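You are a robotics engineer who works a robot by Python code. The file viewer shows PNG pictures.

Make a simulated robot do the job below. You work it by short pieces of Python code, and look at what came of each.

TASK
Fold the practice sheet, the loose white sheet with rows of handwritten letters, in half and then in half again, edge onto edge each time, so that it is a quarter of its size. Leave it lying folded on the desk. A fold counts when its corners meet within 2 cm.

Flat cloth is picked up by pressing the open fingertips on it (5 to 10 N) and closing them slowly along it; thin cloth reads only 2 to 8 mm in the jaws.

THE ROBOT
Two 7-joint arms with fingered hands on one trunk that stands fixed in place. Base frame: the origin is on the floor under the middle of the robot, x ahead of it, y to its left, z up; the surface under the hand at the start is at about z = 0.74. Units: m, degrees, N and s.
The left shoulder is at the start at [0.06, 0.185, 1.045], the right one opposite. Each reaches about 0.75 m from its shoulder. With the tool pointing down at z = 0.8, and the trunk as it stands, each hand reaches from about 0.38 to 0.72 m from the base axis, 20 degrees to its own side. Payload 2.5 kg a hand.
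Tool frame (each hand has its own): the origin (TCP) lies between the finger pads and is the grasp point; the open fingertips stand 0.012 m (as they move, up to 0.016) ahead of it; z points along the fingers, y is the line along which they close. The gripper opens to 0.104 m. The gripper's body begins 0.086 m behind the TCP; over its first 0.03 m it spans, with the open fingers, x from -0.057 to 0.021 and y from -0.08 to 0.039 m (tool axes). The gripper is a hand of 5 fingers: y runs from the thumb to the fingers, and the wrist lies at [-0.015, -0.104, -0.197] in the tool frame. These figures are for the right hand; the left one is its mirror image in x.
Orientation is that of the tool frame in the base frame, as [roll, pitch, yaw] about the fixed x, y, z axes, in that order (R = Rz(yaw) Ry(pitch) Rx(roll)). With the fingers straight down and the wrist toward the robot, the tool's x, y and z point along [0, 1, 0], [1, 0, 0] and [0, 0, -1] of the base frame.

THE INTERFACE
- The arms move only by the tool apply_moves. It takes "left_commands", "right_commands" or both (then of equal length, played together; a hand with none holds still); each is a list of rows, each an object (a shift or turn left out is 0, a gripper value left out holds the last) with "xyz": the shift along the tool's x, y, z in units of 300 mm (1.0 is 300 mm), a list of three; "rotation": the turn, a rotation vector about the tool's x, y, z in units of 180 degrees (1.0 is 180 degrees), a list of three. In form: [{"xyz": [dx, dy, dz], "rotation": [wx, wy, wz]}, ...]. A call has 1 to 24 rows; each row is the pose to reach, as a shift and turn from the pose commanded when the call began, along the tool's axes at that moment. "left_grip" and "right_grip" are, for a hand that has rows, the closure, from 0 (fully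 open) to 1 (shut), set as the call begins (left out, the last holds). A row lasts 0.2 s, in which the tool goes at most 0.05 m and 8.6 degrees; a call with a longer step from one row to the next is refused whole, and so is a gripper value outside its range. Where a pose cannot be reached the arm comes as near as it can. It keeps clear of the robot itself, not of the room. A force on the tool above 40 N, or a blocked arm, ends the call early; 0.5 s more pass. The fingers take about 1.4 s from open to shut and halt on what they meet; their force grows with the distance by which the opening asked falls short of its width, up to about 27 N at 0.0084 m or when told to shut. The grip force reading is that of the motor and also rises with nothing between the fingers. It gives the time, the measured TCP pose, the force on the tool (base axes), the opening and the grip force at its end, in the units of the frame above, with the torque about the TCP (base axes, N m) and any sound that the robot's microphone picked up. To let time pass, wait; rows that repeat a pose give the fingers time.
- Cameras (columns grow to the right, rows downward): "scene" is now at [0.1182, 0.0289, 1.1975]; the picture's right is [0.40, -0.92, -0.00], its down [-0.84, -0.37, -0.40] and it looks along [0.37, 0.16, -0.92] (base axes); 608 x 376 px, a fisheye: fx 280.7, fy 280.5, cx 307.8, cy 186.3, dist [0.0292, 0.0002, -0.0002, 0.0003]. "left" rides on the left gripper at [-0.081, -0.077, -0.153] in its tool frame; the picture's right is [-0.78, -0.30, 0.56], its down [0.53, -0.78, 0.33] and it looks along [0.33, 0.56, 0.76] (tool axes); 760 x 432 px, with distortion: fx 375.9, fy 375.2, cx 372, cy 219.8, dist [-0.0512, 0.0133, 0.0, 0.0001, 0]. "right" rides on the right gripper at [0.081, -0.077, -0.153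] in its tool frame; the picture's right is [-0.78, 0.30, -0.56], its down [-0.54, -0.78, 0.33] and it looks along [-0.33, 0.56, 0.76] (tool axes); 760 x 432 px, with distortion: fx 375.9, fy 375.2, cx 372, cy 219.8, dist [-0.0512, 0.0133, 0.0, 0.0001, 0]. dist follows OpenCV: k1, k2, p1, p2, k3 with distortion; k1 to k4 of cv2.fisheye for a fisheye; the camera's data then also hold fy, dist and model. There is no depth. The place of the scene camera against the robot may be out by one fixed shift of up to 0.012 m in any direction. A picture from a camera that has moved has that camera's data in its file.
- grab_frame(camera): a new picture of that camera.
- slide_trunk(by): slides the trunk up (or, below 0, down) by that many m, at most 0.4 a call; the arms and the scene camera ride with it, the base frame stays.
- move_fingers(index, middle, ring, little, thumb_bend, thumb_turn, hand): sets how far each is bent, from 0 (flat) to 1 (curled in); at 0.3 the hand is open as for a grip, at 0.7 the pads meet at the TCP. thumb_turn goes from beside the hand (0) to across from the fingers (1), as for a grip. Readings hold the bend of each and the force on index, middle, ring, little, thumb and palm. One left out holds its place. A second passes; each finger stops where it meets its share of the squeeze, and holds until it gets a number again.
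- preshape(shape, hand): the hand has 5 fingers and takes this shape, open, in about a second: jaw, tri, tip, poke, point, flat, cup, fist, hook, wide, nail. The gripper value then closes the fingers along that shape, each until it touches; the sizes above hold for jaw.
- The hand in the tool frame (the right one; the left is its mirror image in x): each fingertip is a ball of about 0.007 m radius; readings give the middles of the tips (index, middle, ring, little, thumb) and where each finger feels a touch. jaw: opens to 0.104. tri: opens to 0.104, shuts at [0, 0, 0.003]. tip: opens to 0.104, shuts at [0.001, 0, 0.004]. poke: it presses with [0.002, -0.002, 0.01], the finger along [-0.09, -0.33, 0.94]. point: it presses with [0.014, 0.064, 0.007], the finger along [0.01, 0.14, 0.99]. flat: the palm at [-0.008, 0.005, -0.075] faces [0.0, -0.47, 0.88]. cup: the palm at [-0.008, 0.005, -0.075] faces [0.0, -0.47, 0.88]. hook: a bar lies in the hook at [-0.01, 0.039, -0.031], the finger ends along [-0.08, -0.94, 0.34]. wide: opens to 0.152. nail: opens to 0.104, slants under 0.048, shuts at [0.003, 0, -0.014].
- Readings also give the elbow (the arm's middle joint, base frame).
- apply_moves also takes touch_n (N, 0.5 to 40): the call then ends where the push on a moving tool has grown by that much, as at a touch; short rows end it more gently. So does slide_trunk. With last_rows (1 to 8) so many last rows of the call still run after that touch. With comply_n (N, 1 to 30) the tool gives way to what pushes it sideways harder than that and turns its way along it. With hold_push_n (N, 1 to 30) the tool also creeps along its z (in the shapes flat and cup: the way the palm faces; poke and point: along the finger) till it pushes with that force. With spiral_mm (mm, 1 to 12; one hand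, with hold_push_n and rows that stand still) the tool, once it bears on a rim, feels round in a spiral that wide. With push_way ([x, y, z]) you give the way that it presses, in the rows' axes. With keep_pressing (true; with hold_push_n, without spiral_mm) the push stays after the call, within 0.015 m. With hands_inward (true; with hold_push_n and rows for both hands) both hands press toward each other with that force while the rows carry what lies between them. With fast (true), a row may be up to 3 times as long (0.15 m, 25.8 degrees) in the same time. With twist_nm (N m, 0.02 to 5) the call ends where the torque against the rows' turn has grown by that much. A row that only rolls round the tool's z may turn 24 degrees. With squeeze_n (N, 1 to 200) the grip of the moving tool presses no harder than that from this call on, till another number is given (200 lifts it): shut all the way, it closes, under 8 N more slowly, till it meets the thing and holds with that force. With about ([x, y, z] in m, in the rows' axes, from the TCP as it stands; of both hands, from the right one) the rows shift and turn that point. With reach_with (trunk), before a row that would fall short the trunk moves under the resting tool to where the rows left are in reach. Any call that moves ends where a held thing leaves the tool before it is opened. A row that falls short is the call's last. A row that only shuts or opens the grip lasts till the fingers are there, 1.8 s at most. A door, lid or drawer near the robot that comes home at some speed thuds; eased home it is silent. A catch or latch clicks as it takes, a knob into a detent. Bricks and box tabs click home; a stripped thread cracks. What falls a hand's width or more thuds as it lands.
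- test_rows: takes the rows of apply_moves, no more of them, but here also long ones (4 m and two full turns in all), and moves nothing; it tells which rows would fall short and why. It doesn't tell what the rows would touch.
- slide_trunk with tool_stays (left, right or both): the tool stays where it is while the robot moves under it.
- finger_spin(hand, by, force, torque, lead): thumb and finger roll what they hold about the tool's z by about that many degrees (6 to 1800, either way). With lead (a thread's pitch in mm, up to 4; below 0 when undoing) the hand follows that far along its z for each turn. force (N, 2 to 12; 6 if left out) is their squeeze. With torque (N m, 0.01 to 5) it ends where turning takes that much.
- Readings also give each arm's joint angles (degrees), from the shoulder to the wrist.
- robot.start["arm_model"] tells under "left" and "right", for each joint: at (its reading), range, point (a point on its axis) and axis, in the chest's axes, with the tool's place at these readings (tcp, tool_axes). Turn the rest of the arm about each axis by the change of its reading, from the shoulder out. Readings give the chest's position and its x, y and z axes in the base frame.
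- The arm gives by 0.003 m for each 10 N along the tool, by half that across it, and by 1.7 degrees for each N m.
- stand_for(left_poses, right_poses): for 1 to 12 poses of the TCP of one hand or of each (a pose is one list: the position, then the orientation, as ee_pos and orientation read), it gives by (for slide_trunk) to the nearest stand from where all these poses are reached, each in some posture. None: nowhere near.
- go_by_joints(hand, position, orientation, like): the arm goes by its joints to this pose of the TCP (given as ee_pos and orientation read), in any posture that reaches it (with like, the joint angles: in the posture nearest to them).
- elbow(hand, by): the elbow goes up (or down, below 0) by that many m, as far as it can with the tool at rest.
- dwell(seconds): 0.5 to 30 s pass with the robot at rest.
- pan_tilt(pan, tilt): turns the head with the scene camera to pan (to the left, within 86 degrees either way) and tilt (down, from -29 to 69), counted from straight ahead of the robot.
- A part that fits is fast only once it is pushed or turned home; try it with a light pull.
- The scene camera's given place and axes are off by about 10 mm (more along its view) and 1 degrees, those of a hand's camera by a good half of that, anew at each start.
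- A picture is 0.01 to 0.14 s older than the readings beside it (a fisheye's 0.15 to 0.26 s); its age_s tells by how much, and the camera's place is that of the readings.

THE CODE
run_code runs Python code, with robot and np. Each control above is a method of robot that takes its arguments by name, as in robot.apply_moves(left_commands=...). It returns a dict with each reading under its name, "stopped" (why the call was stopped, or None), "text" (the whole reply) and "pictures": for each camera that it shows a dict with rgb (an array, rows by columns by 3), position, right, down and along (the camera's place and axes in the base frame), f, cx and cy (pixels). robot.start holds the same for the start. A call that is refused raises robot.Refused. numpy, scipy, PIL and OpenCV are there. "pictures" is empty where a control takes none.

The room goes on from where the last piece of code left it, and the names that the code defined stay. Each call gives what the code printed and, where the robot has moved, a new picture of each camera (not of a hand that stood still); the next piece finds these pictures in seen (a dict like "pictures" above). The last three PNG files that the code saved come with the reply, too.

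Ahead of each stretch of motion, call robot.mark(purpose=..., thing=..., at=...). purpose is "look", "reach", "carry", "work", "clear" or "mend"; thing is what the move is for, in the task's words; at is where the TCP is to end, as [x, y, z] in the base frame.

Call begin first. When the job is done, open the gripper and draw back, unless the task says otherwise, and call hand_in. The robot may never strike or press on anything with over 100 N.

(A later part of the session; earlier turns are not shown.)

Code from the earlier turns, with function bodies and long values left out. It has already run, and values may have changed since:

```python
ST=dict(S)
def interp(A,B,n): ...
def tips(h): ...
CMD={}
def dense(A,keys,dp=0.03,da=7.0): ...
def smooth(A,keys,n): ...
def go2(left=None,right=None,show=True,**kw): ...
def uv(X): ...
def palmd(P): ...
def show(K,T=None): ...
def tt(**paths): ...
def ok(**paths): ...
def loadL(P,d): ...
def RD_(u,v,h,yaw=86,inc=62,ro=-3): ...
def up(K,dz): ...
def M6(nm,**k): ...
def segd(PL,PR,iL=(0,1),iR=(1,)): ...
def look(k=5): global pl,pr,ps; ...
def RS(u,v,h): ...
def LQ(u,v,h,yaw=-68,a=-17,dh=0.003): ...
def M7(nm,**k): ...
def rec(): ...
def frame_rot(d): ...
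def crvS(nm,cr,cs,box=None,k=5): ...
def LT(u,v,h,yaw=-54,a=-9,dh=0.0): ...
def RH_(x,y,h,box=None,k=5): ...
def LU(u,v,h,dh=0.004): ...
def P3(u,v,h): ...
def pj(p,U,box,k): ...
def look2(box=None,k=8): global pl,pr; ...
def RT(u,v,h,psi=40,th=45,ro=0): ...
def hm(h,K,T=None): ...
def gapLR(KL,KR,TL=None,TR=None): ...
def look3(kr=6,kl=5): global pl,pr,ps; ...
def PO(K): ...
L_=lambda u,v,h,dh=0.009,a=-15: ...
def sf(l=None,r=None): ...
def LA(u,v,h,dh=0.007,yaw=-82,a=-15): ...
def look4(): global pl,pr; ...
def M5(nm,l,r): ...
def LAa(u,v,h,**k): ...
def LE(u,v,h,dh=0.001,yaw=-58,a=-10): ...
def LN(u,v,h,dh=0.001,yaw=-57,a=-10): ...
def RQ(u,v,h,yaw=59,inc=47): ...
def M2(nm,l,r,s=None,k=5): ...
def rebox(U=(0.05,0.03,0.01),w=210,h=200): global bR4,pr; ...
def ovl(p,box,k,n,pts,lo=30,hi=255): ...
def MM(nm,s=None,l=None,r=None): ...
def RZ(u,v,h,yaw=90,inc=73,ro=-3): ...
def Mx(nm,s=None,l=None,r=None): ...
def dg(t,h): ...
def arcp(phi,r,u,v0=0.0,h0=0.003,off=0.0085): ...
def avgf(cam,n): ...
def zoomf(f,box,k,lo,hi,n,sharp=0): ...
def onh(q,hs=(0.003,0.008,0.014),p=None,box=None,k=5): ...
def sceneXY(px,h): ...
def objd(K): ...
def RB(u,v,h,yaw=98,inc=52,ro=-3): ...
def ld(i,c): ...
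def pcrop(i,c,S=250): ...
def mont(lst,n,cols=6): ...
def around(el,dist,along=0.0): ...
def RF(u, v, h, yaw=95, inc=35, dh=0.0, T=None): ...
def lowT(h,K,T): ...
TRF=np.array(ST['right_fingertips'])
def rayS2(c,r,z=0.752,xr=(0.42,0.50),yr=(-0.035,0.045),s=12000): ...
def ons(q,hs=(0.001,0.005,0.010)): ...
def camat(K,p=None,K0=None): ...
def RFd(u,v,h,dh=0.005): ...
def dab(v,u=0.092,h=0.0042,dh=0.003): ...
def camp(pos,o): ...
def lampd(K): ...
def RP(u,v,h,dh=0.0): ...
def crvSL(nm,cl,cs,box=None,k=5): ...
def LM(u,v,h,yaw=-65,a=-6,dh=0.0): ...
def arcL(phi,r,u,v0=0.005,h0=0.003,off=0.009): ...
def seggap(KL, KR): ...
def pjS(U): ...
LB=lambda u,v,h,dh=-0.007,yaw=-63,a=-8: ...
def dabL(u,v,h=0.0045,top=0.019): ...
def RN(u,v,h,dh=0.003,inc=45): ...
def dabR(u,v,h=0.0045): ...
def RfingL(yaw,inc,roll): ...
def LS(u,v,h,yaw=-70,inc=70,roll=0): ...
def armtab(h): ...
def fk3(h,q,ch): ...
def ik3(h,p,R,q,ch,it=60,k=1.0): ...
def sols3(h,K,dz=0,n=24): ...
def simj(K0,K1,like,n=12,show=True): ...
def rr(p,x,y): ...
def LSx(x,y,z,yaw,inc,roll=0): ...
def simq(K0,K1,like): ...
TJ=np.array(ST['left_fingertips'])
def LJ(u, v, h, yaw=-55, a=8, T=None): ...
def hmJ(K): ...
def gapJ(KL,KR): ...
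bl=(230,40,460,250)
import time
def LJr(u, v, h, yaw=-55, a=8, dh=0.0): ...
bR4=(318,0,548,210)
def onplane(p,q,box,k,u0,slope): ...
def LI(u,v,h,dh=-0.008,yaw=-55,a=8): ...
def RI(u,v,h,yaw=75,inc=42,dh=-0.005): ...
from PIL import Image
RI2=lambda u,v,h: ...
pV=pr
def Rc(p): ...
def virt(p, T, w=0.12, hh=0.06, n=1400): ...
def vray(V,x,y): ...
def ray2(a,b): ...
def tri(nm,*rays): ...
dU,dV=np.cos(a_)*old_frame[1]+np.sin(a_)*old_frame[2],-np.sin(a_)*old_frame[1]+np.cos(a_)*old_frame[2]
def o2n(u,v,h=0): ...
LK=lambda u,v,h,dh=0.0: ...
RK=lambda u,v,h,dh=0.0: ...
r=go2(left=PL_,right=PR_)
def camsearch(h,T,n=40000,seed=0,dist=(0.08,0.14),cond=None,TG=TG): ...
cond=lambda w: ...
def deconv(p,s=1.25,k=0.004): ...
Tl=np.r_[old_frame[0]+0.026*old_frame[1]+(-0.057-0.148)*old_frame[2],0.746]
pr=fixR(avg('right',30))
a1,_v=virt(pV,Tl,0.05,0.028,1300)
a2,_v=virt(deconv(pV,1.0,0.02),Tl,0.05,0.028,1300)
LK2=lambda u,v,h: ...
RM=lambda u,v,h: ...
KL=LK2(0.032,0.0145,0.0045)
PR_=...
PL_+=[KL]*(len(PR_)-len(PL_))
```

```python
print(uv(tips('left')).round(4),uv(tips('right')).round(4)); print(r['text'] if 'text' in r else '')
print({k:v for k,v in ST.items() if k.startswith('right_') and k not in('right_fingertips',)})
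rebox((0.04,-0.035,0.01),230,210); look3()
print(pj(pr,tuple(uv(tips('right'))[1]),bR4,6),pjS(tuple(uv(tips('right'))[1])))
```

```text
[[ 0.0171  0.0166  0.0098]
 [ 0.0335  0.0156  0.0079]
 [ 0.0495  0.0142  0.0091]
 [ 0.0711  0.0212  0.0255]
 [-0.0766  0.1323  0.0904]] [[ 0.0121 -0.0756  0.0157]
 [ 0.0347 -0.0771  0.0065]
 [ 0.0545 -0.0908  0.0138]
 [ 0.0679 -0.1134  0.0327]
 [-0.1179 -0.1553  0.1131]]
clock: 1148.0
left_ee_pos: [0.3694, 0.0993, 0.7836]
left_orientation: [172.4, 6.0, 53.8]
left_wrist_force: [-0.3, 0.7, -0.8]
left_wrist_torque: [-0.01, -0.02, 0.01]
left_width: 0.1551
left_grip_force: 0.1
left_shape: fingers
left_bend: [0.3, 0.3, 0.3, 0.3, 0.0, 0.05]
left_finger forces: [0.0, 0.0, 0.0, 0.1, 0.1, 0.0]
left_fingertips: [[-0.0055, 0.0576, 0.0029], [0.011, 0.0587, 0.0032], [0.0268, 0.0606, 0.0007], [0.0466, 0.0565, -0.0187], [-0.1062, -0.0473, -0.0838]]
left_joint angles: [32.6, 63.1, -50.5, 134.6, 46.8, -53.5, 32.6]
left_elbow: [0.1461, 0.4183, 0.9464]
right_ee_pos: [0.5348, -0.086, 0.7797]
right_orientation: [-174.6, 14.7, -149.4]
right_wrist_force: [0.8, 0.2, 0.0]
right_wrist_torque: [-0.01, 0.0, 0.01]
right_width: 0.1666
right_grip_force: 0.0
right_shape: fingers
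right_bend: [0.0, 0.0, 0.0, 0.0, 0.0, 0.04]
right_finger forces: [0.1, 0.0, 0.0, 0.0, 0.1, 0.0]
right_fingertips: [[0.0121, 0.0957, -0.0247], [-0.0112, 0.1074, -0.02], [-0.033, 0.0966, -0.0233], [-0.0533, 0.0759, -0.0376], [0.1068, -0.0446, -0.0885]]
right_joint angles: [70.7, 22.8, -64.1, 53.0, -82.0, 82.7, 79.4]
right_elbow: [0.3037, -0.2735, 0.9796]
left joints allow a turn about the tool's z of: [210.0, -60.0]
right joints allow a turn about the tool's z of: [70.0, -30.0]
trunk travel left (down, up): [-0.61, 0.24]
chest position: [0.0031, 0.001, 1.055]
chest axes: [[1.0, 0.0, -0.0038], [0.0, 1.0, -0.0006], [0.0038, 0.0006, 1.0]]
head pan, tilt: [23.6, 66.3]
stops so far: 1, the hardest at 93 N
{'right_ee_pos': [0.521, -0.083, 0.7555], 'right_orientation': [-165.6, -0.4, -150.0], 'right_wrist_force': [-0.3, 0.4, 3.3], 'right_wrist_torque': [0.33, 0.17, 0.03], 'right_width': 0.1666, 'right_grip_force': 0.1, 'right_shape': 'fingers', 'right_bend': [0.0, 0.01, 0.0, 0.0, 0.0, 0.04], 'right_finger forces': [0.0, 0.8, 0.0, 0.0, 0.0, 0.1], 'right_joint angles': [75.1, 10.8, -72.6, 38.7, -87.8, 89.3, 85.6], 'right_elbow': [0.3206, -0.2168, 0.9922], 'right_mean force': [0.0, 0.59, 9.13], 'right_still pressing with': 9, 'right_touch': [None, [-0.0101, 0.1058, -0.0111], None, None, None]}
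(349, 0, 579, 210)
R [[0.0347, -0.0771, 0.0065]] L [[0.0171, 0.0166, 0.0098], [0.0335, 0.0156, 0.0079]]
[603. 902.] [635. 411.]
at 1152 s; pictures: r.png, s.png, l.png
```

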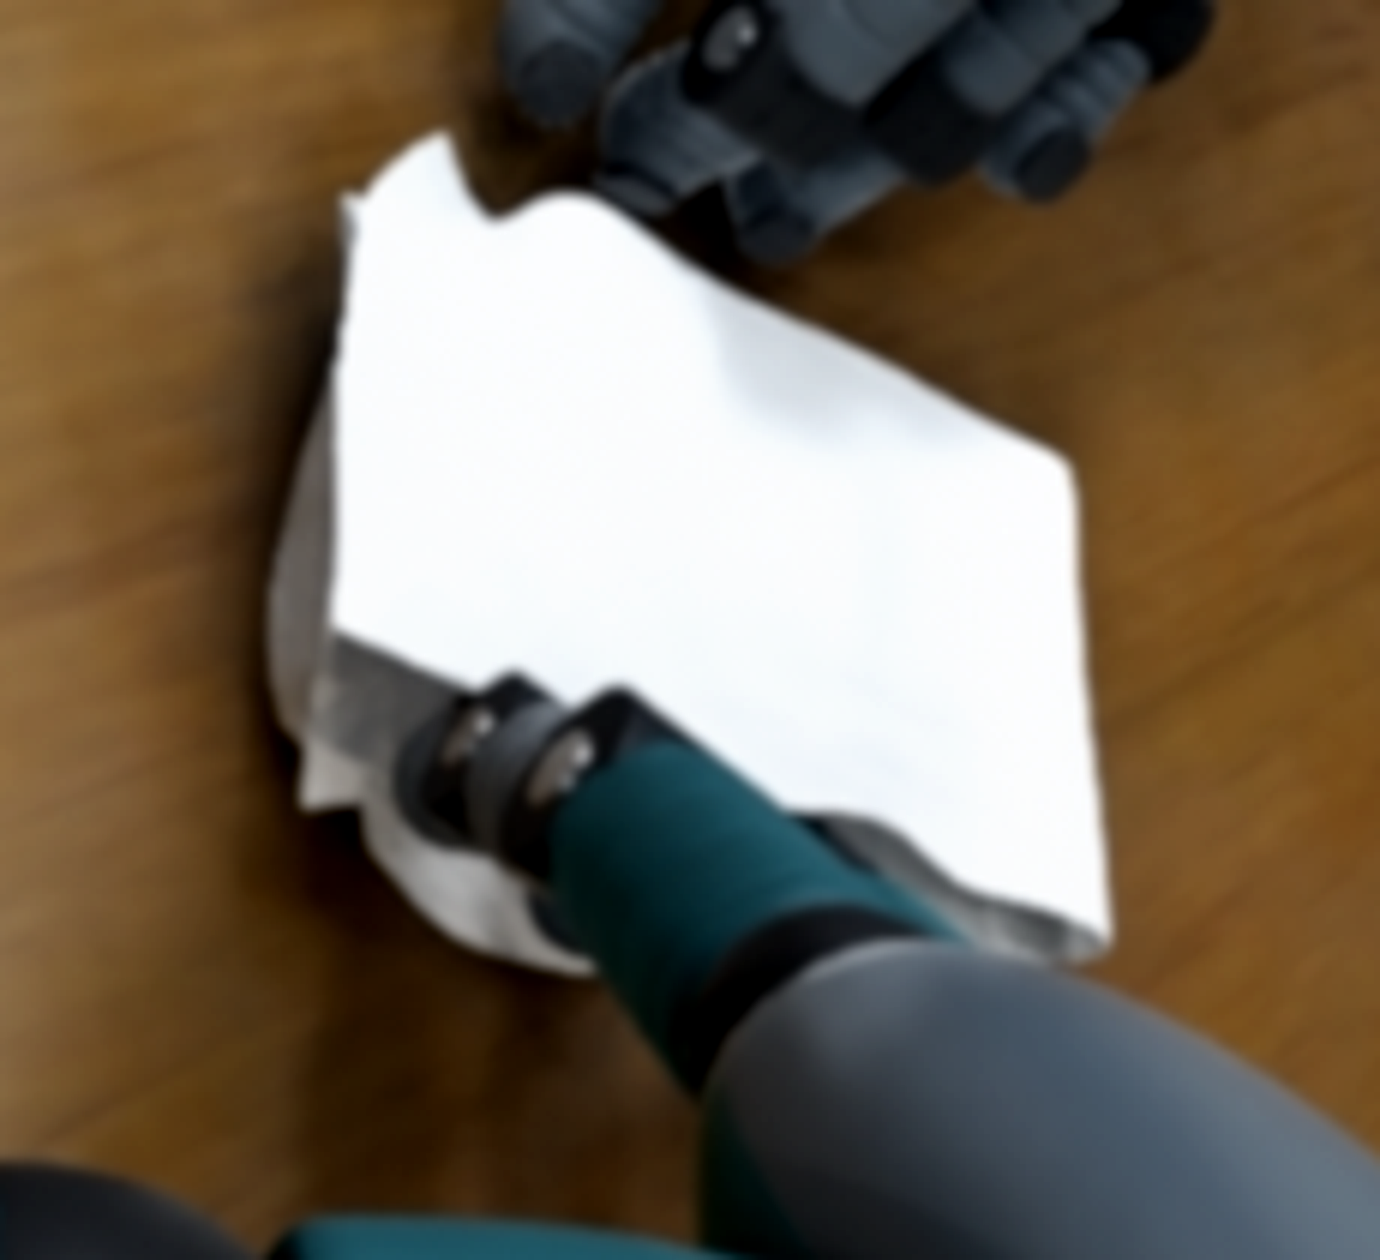

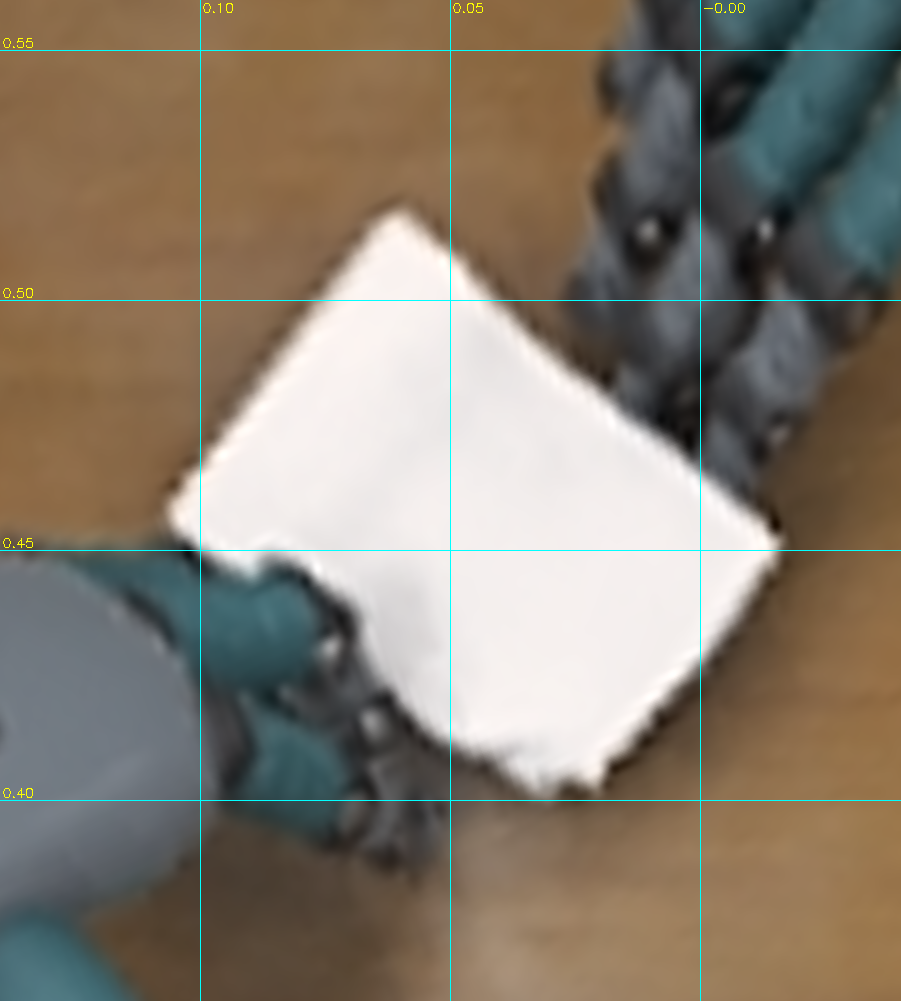

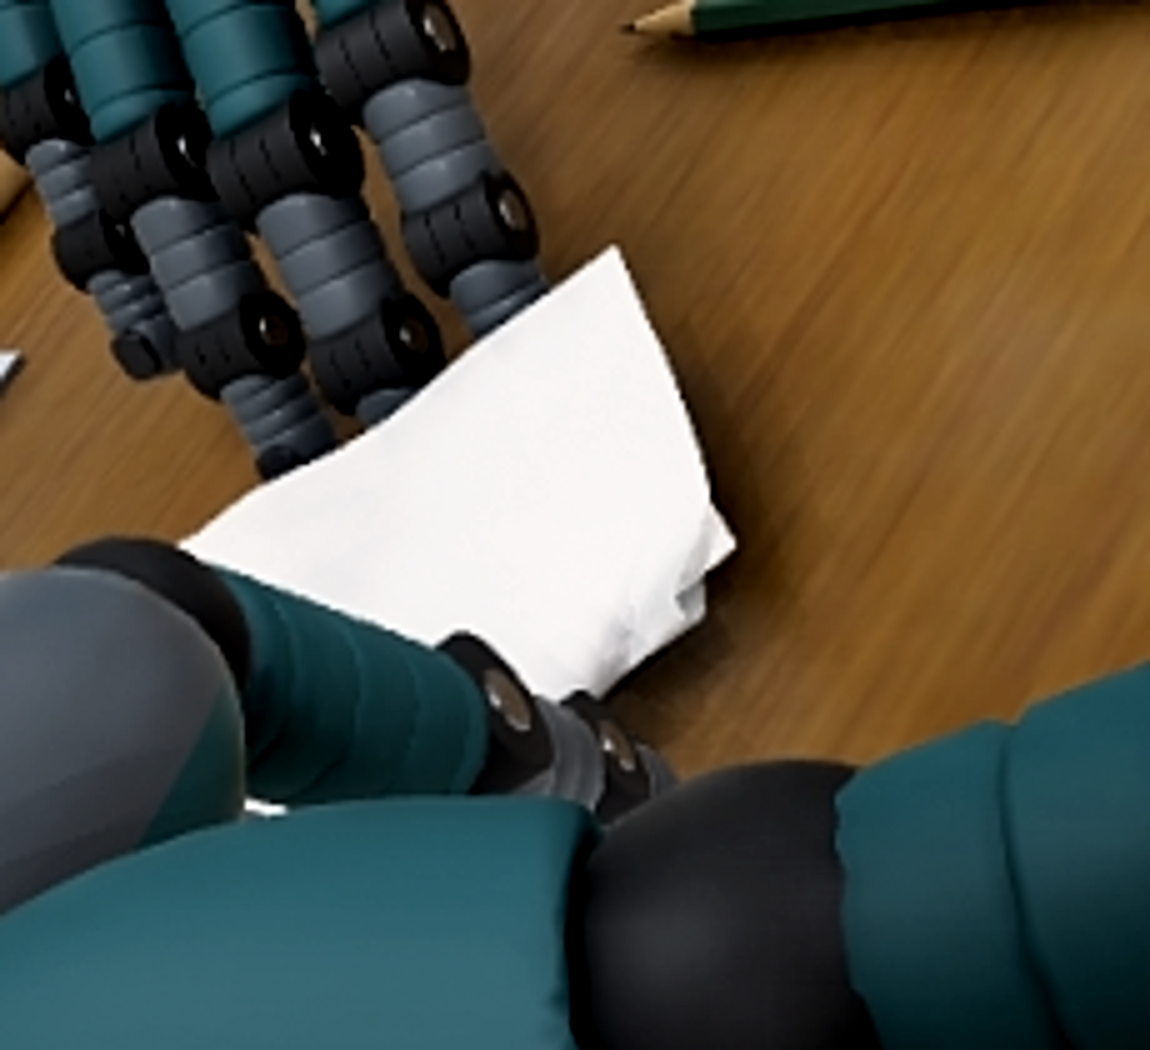

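```python
import time, inspect
look3()
print(bR4,bl)
```

```text
R [[0.0347, -0.0771, 0.0065]] L [[0.0171, 0.0166, 0.0098], [0.0335, 0.0156, 0.0079]]
(349, 0, 579, 210) (230, 40, 460, 250)
at 1152 s; pictures: r.png, s.png, l.png
```

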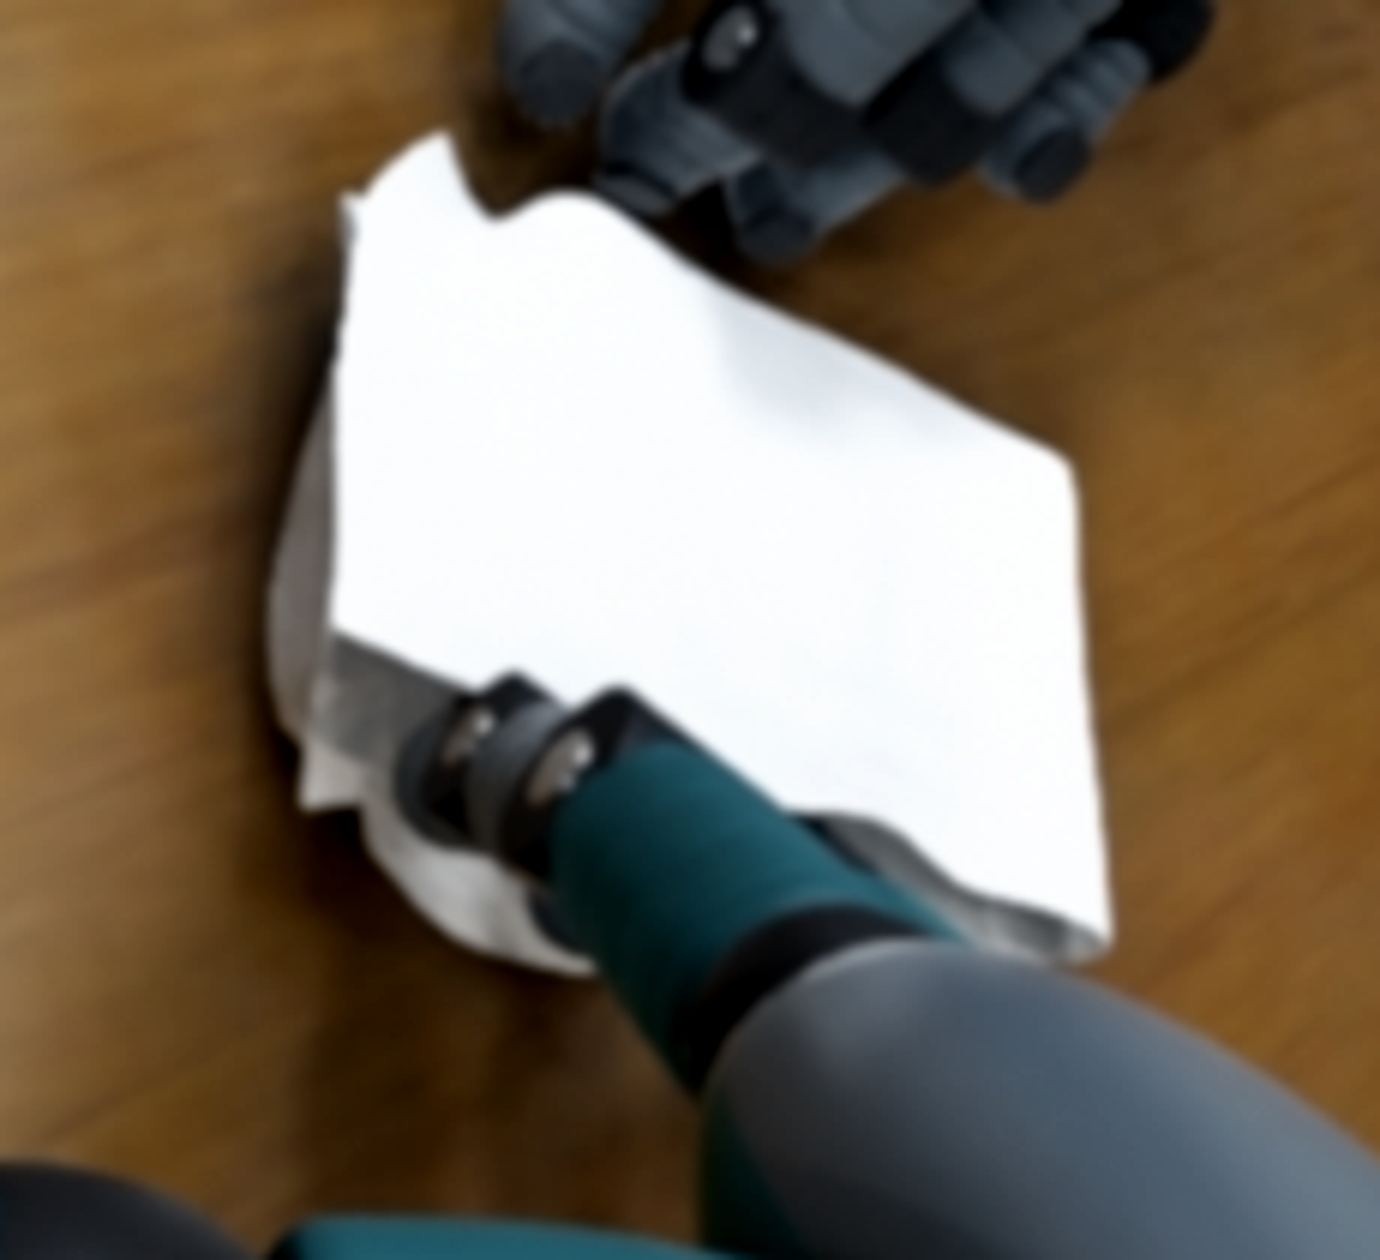

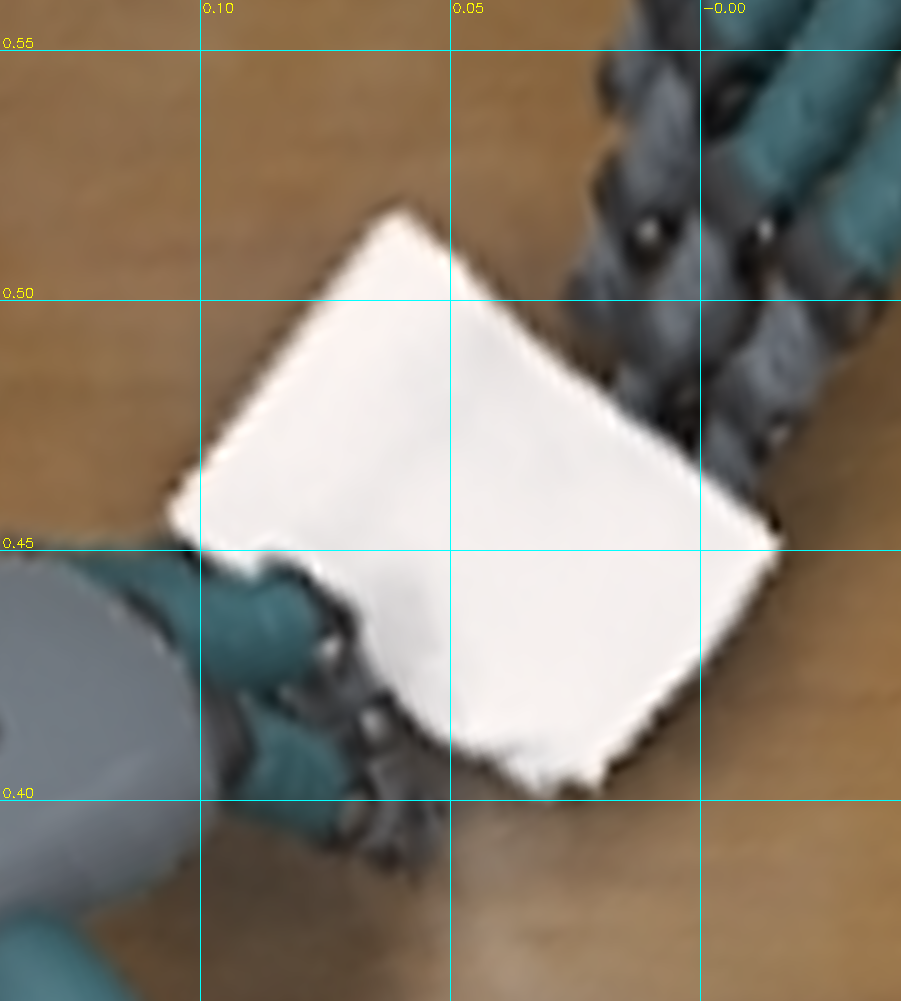

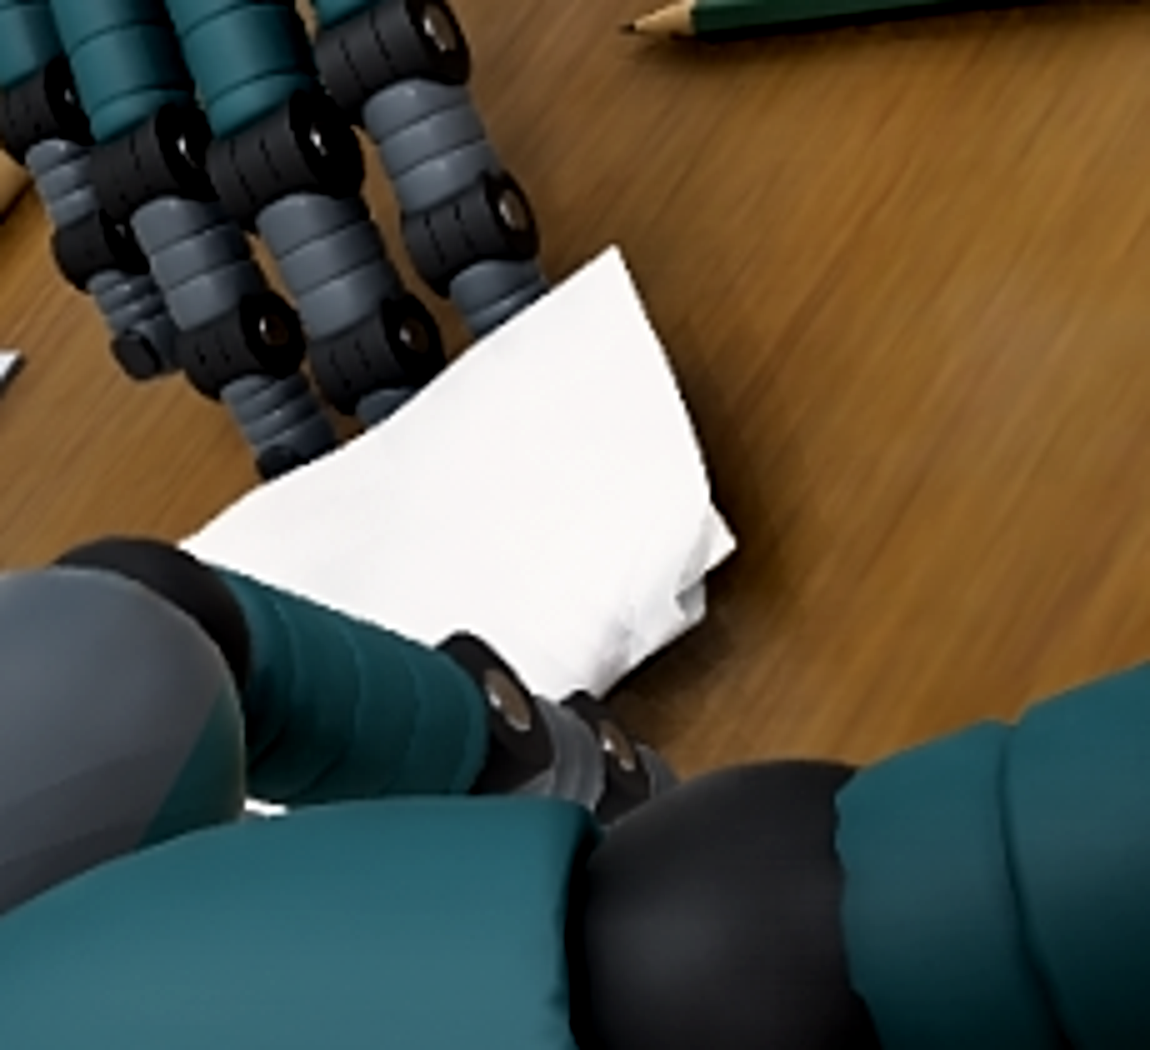

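```python
print(np.round(uv(np.array([CMD['right'][0]+CMD['right'][1]@t for t in TRF])),4).tolist())
print(ST['right_wrist_force'],ST['right_finger forces'],ST['left_wrist_force'])
K0=CMD['right']
d=np.r_[-0.15*dU+0.99*dV,0]
K1=(K0[0]+0.006*d,K0[1])
robot.mark(purpose='mend',thing='practice sheet',at=[float(x) for x in K1[0]])
r=go2(right=interp(K0,K1,4),touch_n=8)
look3()
```

```text
[[0.0107, -0.0771, 0.0119], [0.0347, -0.0771, 0.004], [0.0519, -0.0925, 0.0098], [0.0653, -0.1152, 0.0285], [-0.1198, -0.1549, 0.1117]]
[-0.3, 0.4, 3.3] [0.0, 0.8, 0.0, 0.0, 0.0, 0.1] [0.2, 1.0, 1.1]
stopped: None t 1153.0 chest [0.0034, 0.0011, 1.0548]
right [0.5169, -0.0819, 0.7544] [-165.5, -0.3, -150.5] F [0.3, -0.5, 5.8] w 0.1666 g 0.4 ff [0.0, 1.0, 0.1, 0.0, 0.1, 0.1] q [74.6, 12.5, -72.6, 43.0, -87.9, 88.9, 88.4]
R [[0.0354, -0.0756, 0.0033]] L [[0.0171, 0.0161, 0.0093], [0.033, 0.0128, 0.0078]]
at 1153 s; pictures: scene, right, r.png, s.png, l.png
```

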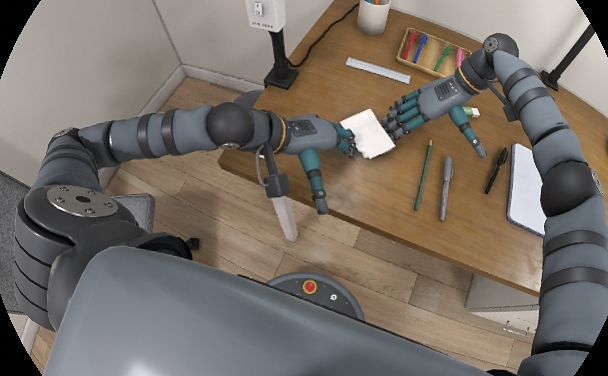

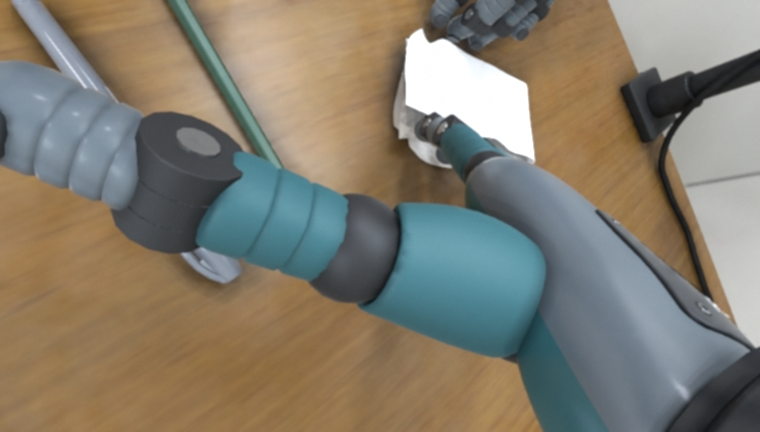

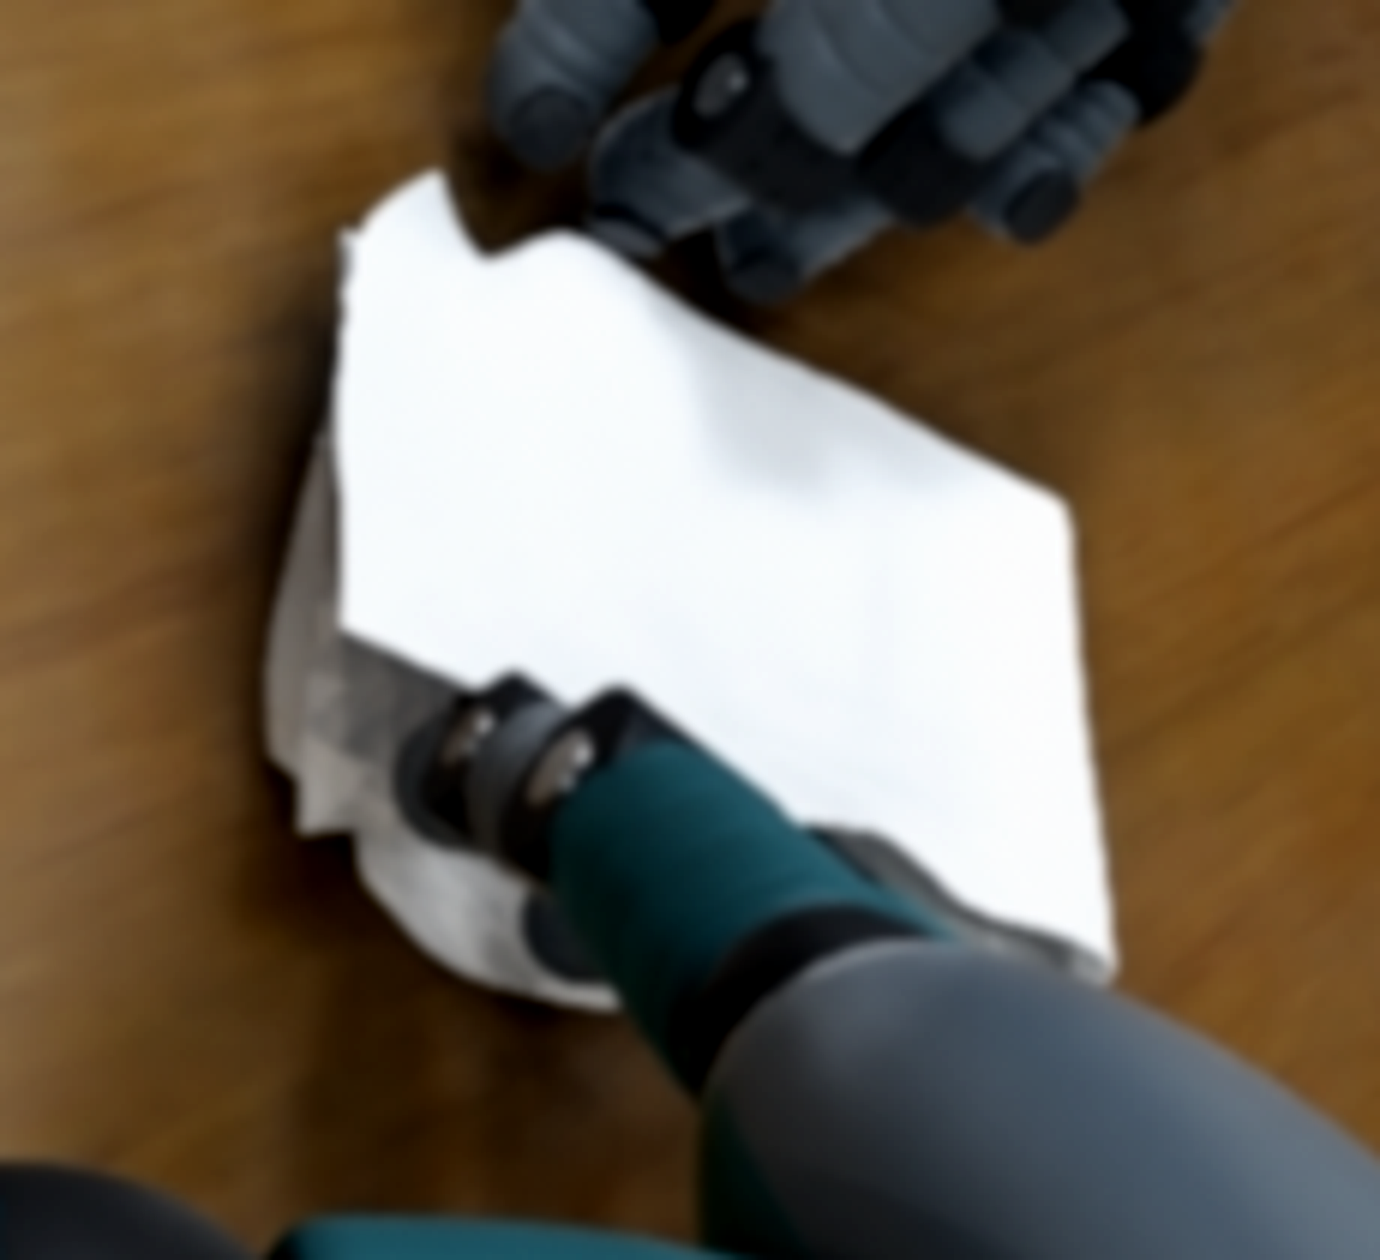

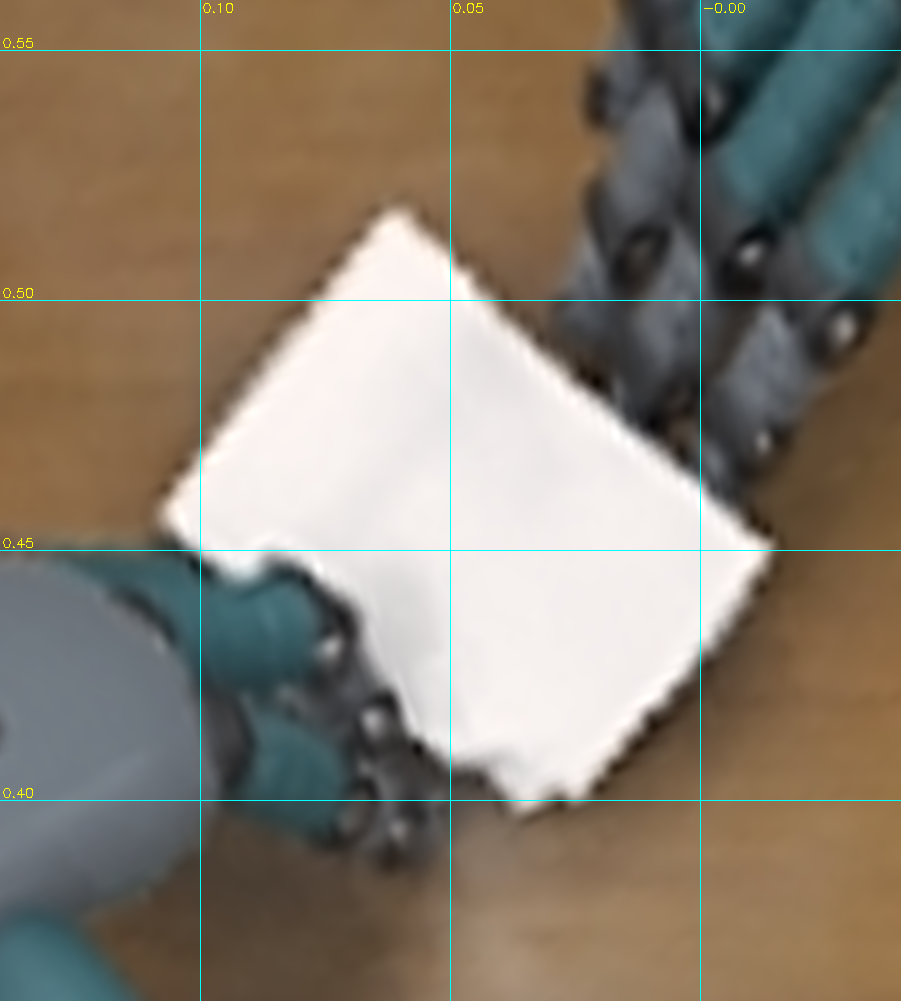

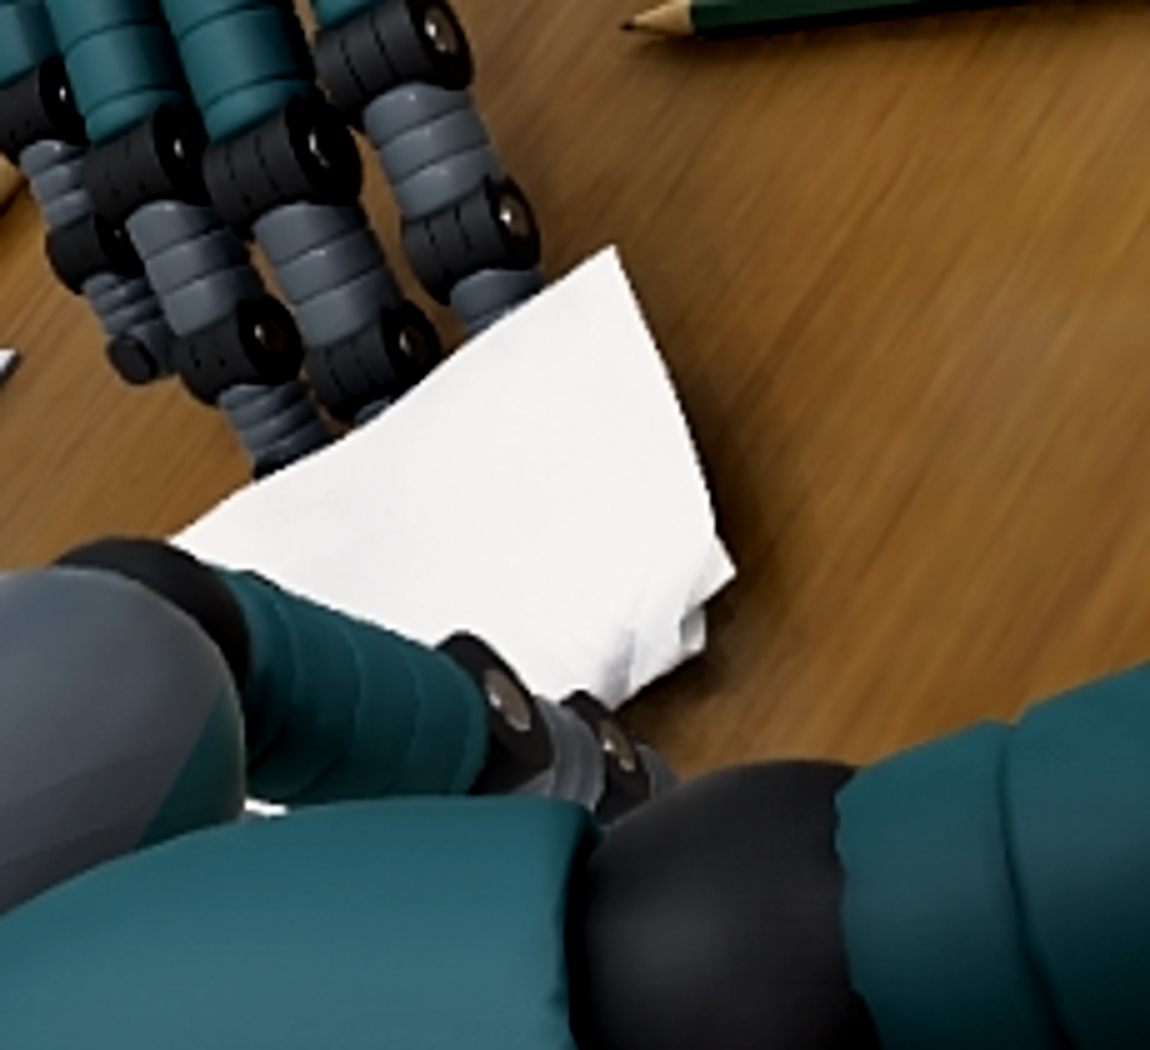

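```python
K0=CMD['right']
K1=(K0[0]+0.001*d+np.r_[0,0,0.003],K0[1])
robot.mark(purpose='mend',thing='practice sheet',at=[float(x) for x in K1[0]])
r=go2(right=interp(K0,K1,3),touch_n=8)
look3()
```

```text
stopped: None t 1153.9 chest [0.0036, 0.0013, 1.0547]
right [0.5133, -0.081, 0.7572] [-165.1, -0.4, -150.3] F [1.0, 0.6, 3.0] w 0.1666 g 0.2 ff [0.0, 0.5, 0.0, 0.0, 0.1, 0.0] q [74.6, 13.1, -72.7, 44.7, -88.1, 89.0, 89.5]
R [[0.0337, -0.0726, 0.0061]] L [[0.0171, 0.0159, 0.0099], [0.0338, 0.0145, 0.0071]]
at 1154 s; pictures: scene, r.png, s.png, l.png
```

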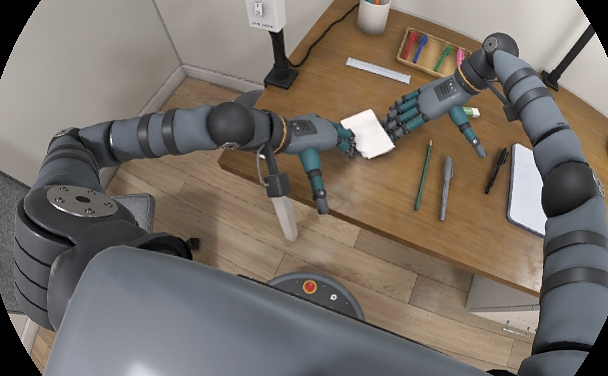

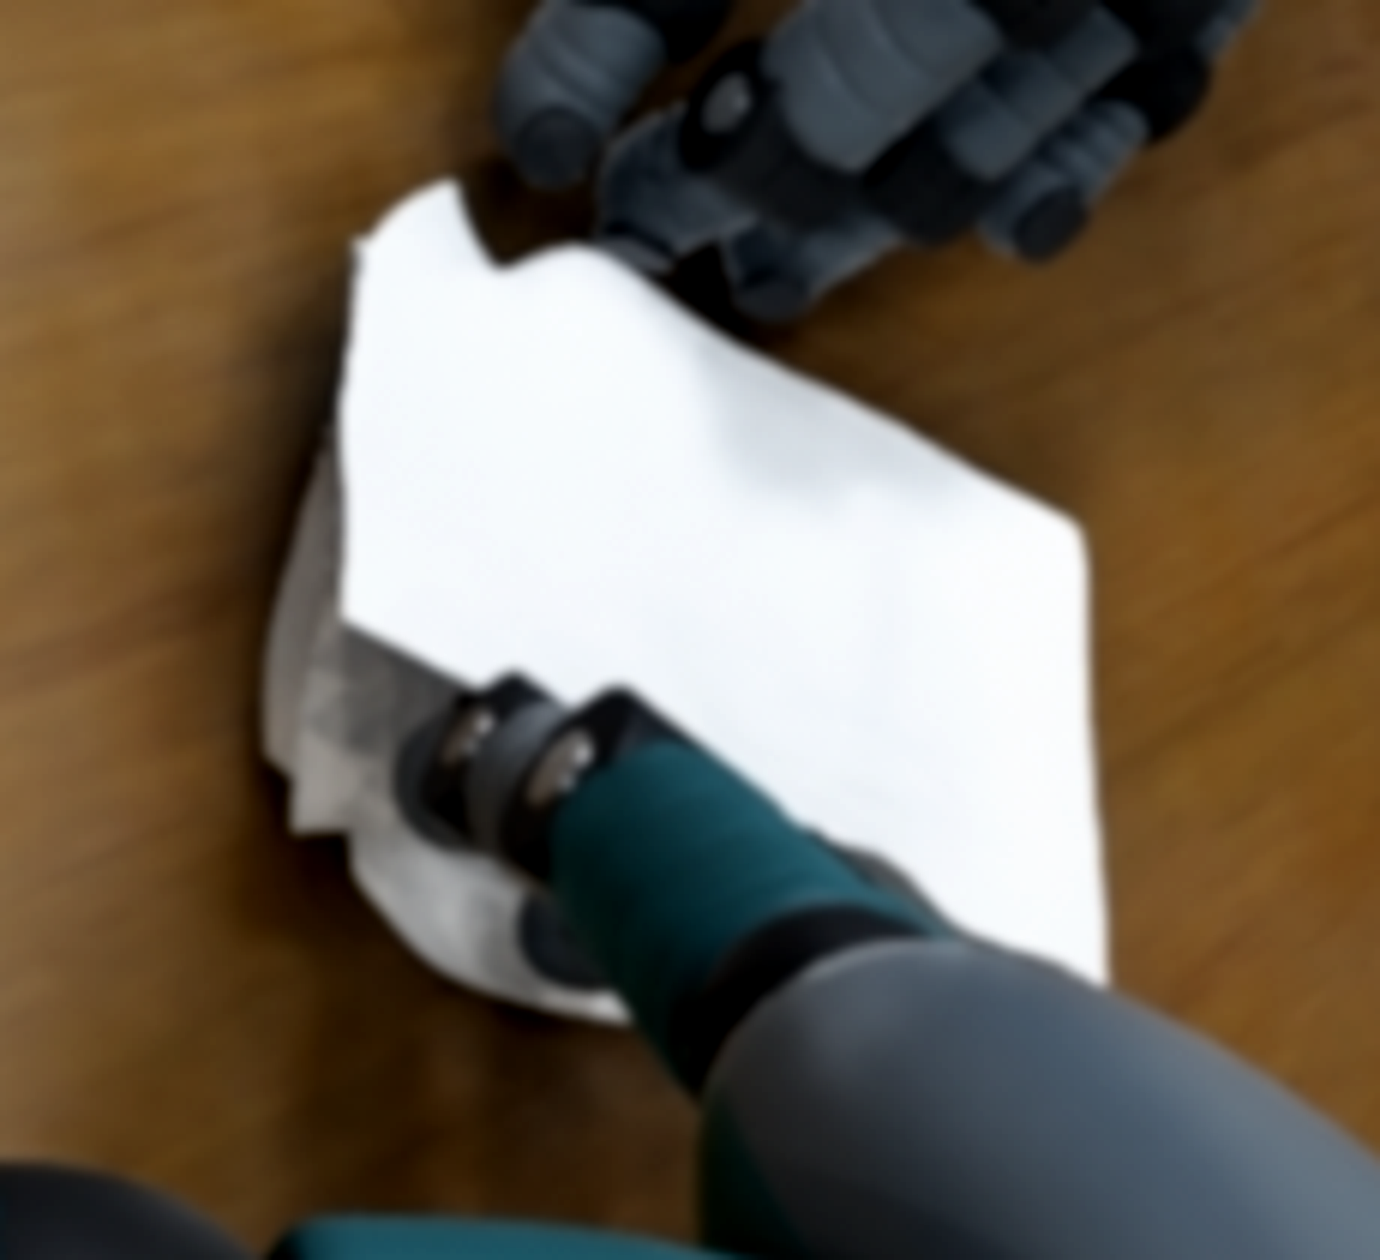

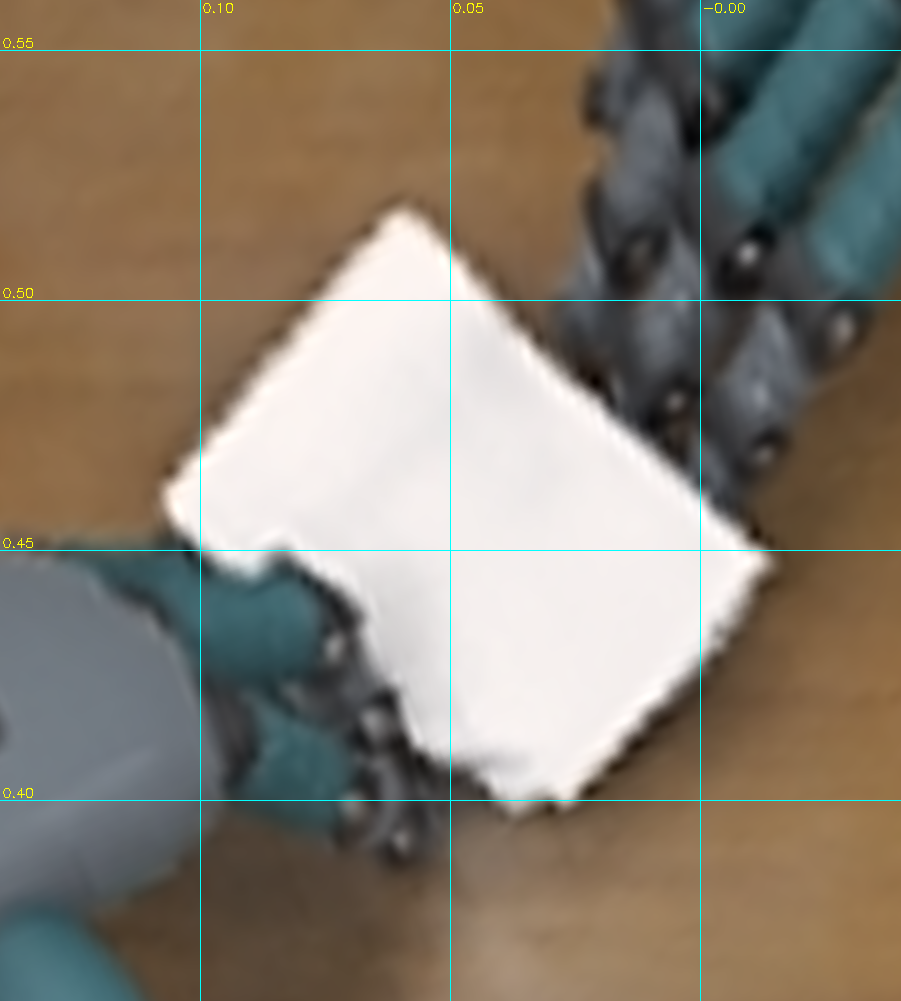

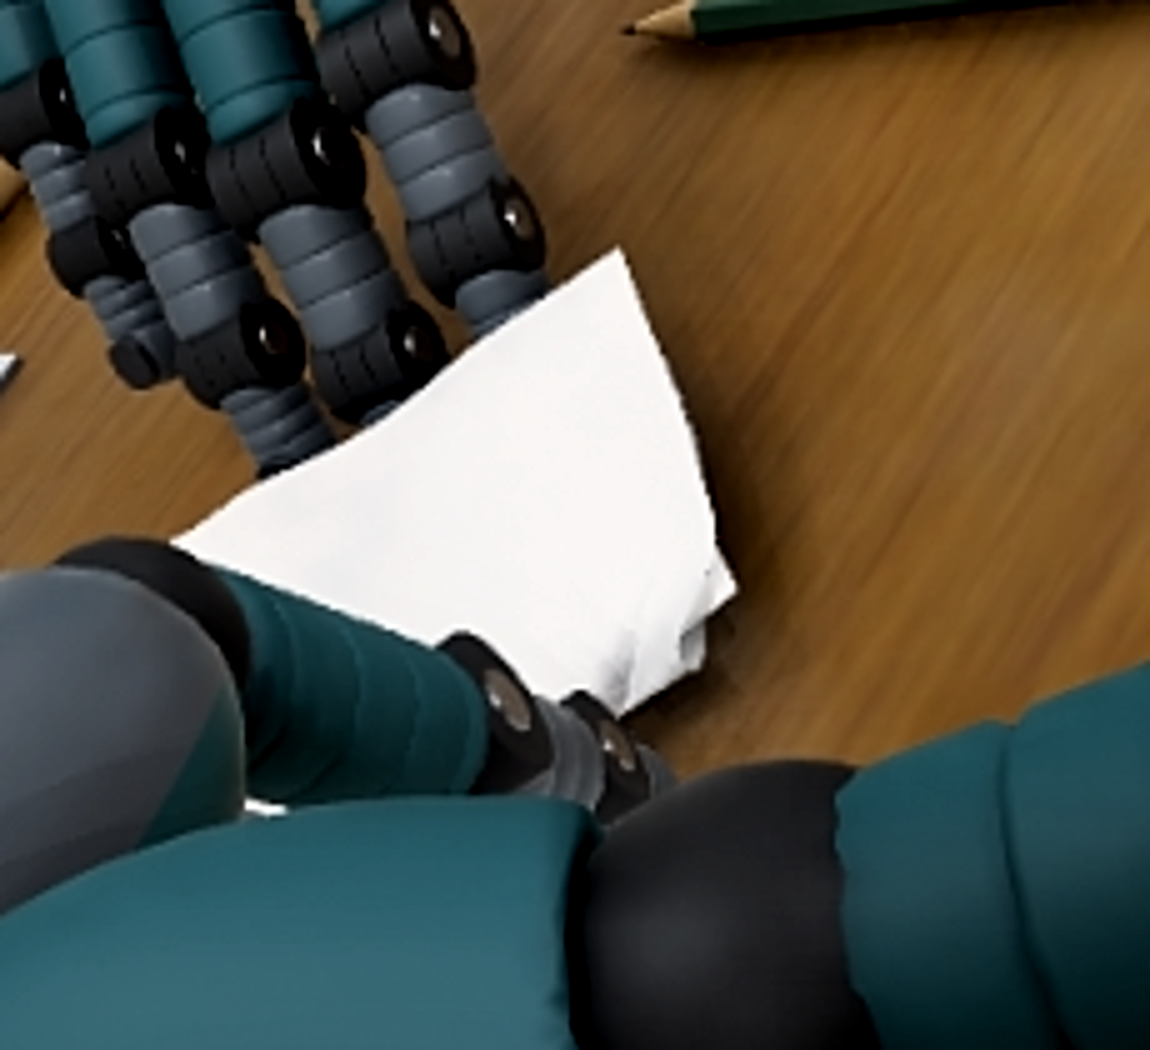

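```python
K0=CMD['right']
K1=(K0[0]+0.006*d+np.r_[0,0,0.001],K0[1])
robot.mark(purpose='mend',thing='practice sheet',at=[float(x) for x in K1[0]])
r=go2(right=interp(K0,K1,4),touch_n=8)
print(ST['left_wrist_force'],ST['left_finger forces'])
look3()
```

```text
stopped: None t 1155.2 chest [0.0035, 0.0011, 1.0548]
right [0.5105, -0.0785, 0.758] [-165.1, -0.4, -150.3] F [-0.3, -0.8, 3.2] w 0.1666 g 0.8 ff [0.1, 0.5, 0.0, 0.1, 0.1, 0.2] q [74.2, 13.9, -72.8, 47.5, -88.2, 88.8, 91.3]
[0.6, -0.5, 0.9] [0.0, 0.3, 0.0, 0.0, 0.0, 0.0]
R [[0.0323, -0.0697, 0.006]] L [[0.0168, 0.0155, 0.0102], [0.0339, 0.0141, 0.0085]]
at 1155 s; pictures: scene, right, r.png, s.png, l.png
```

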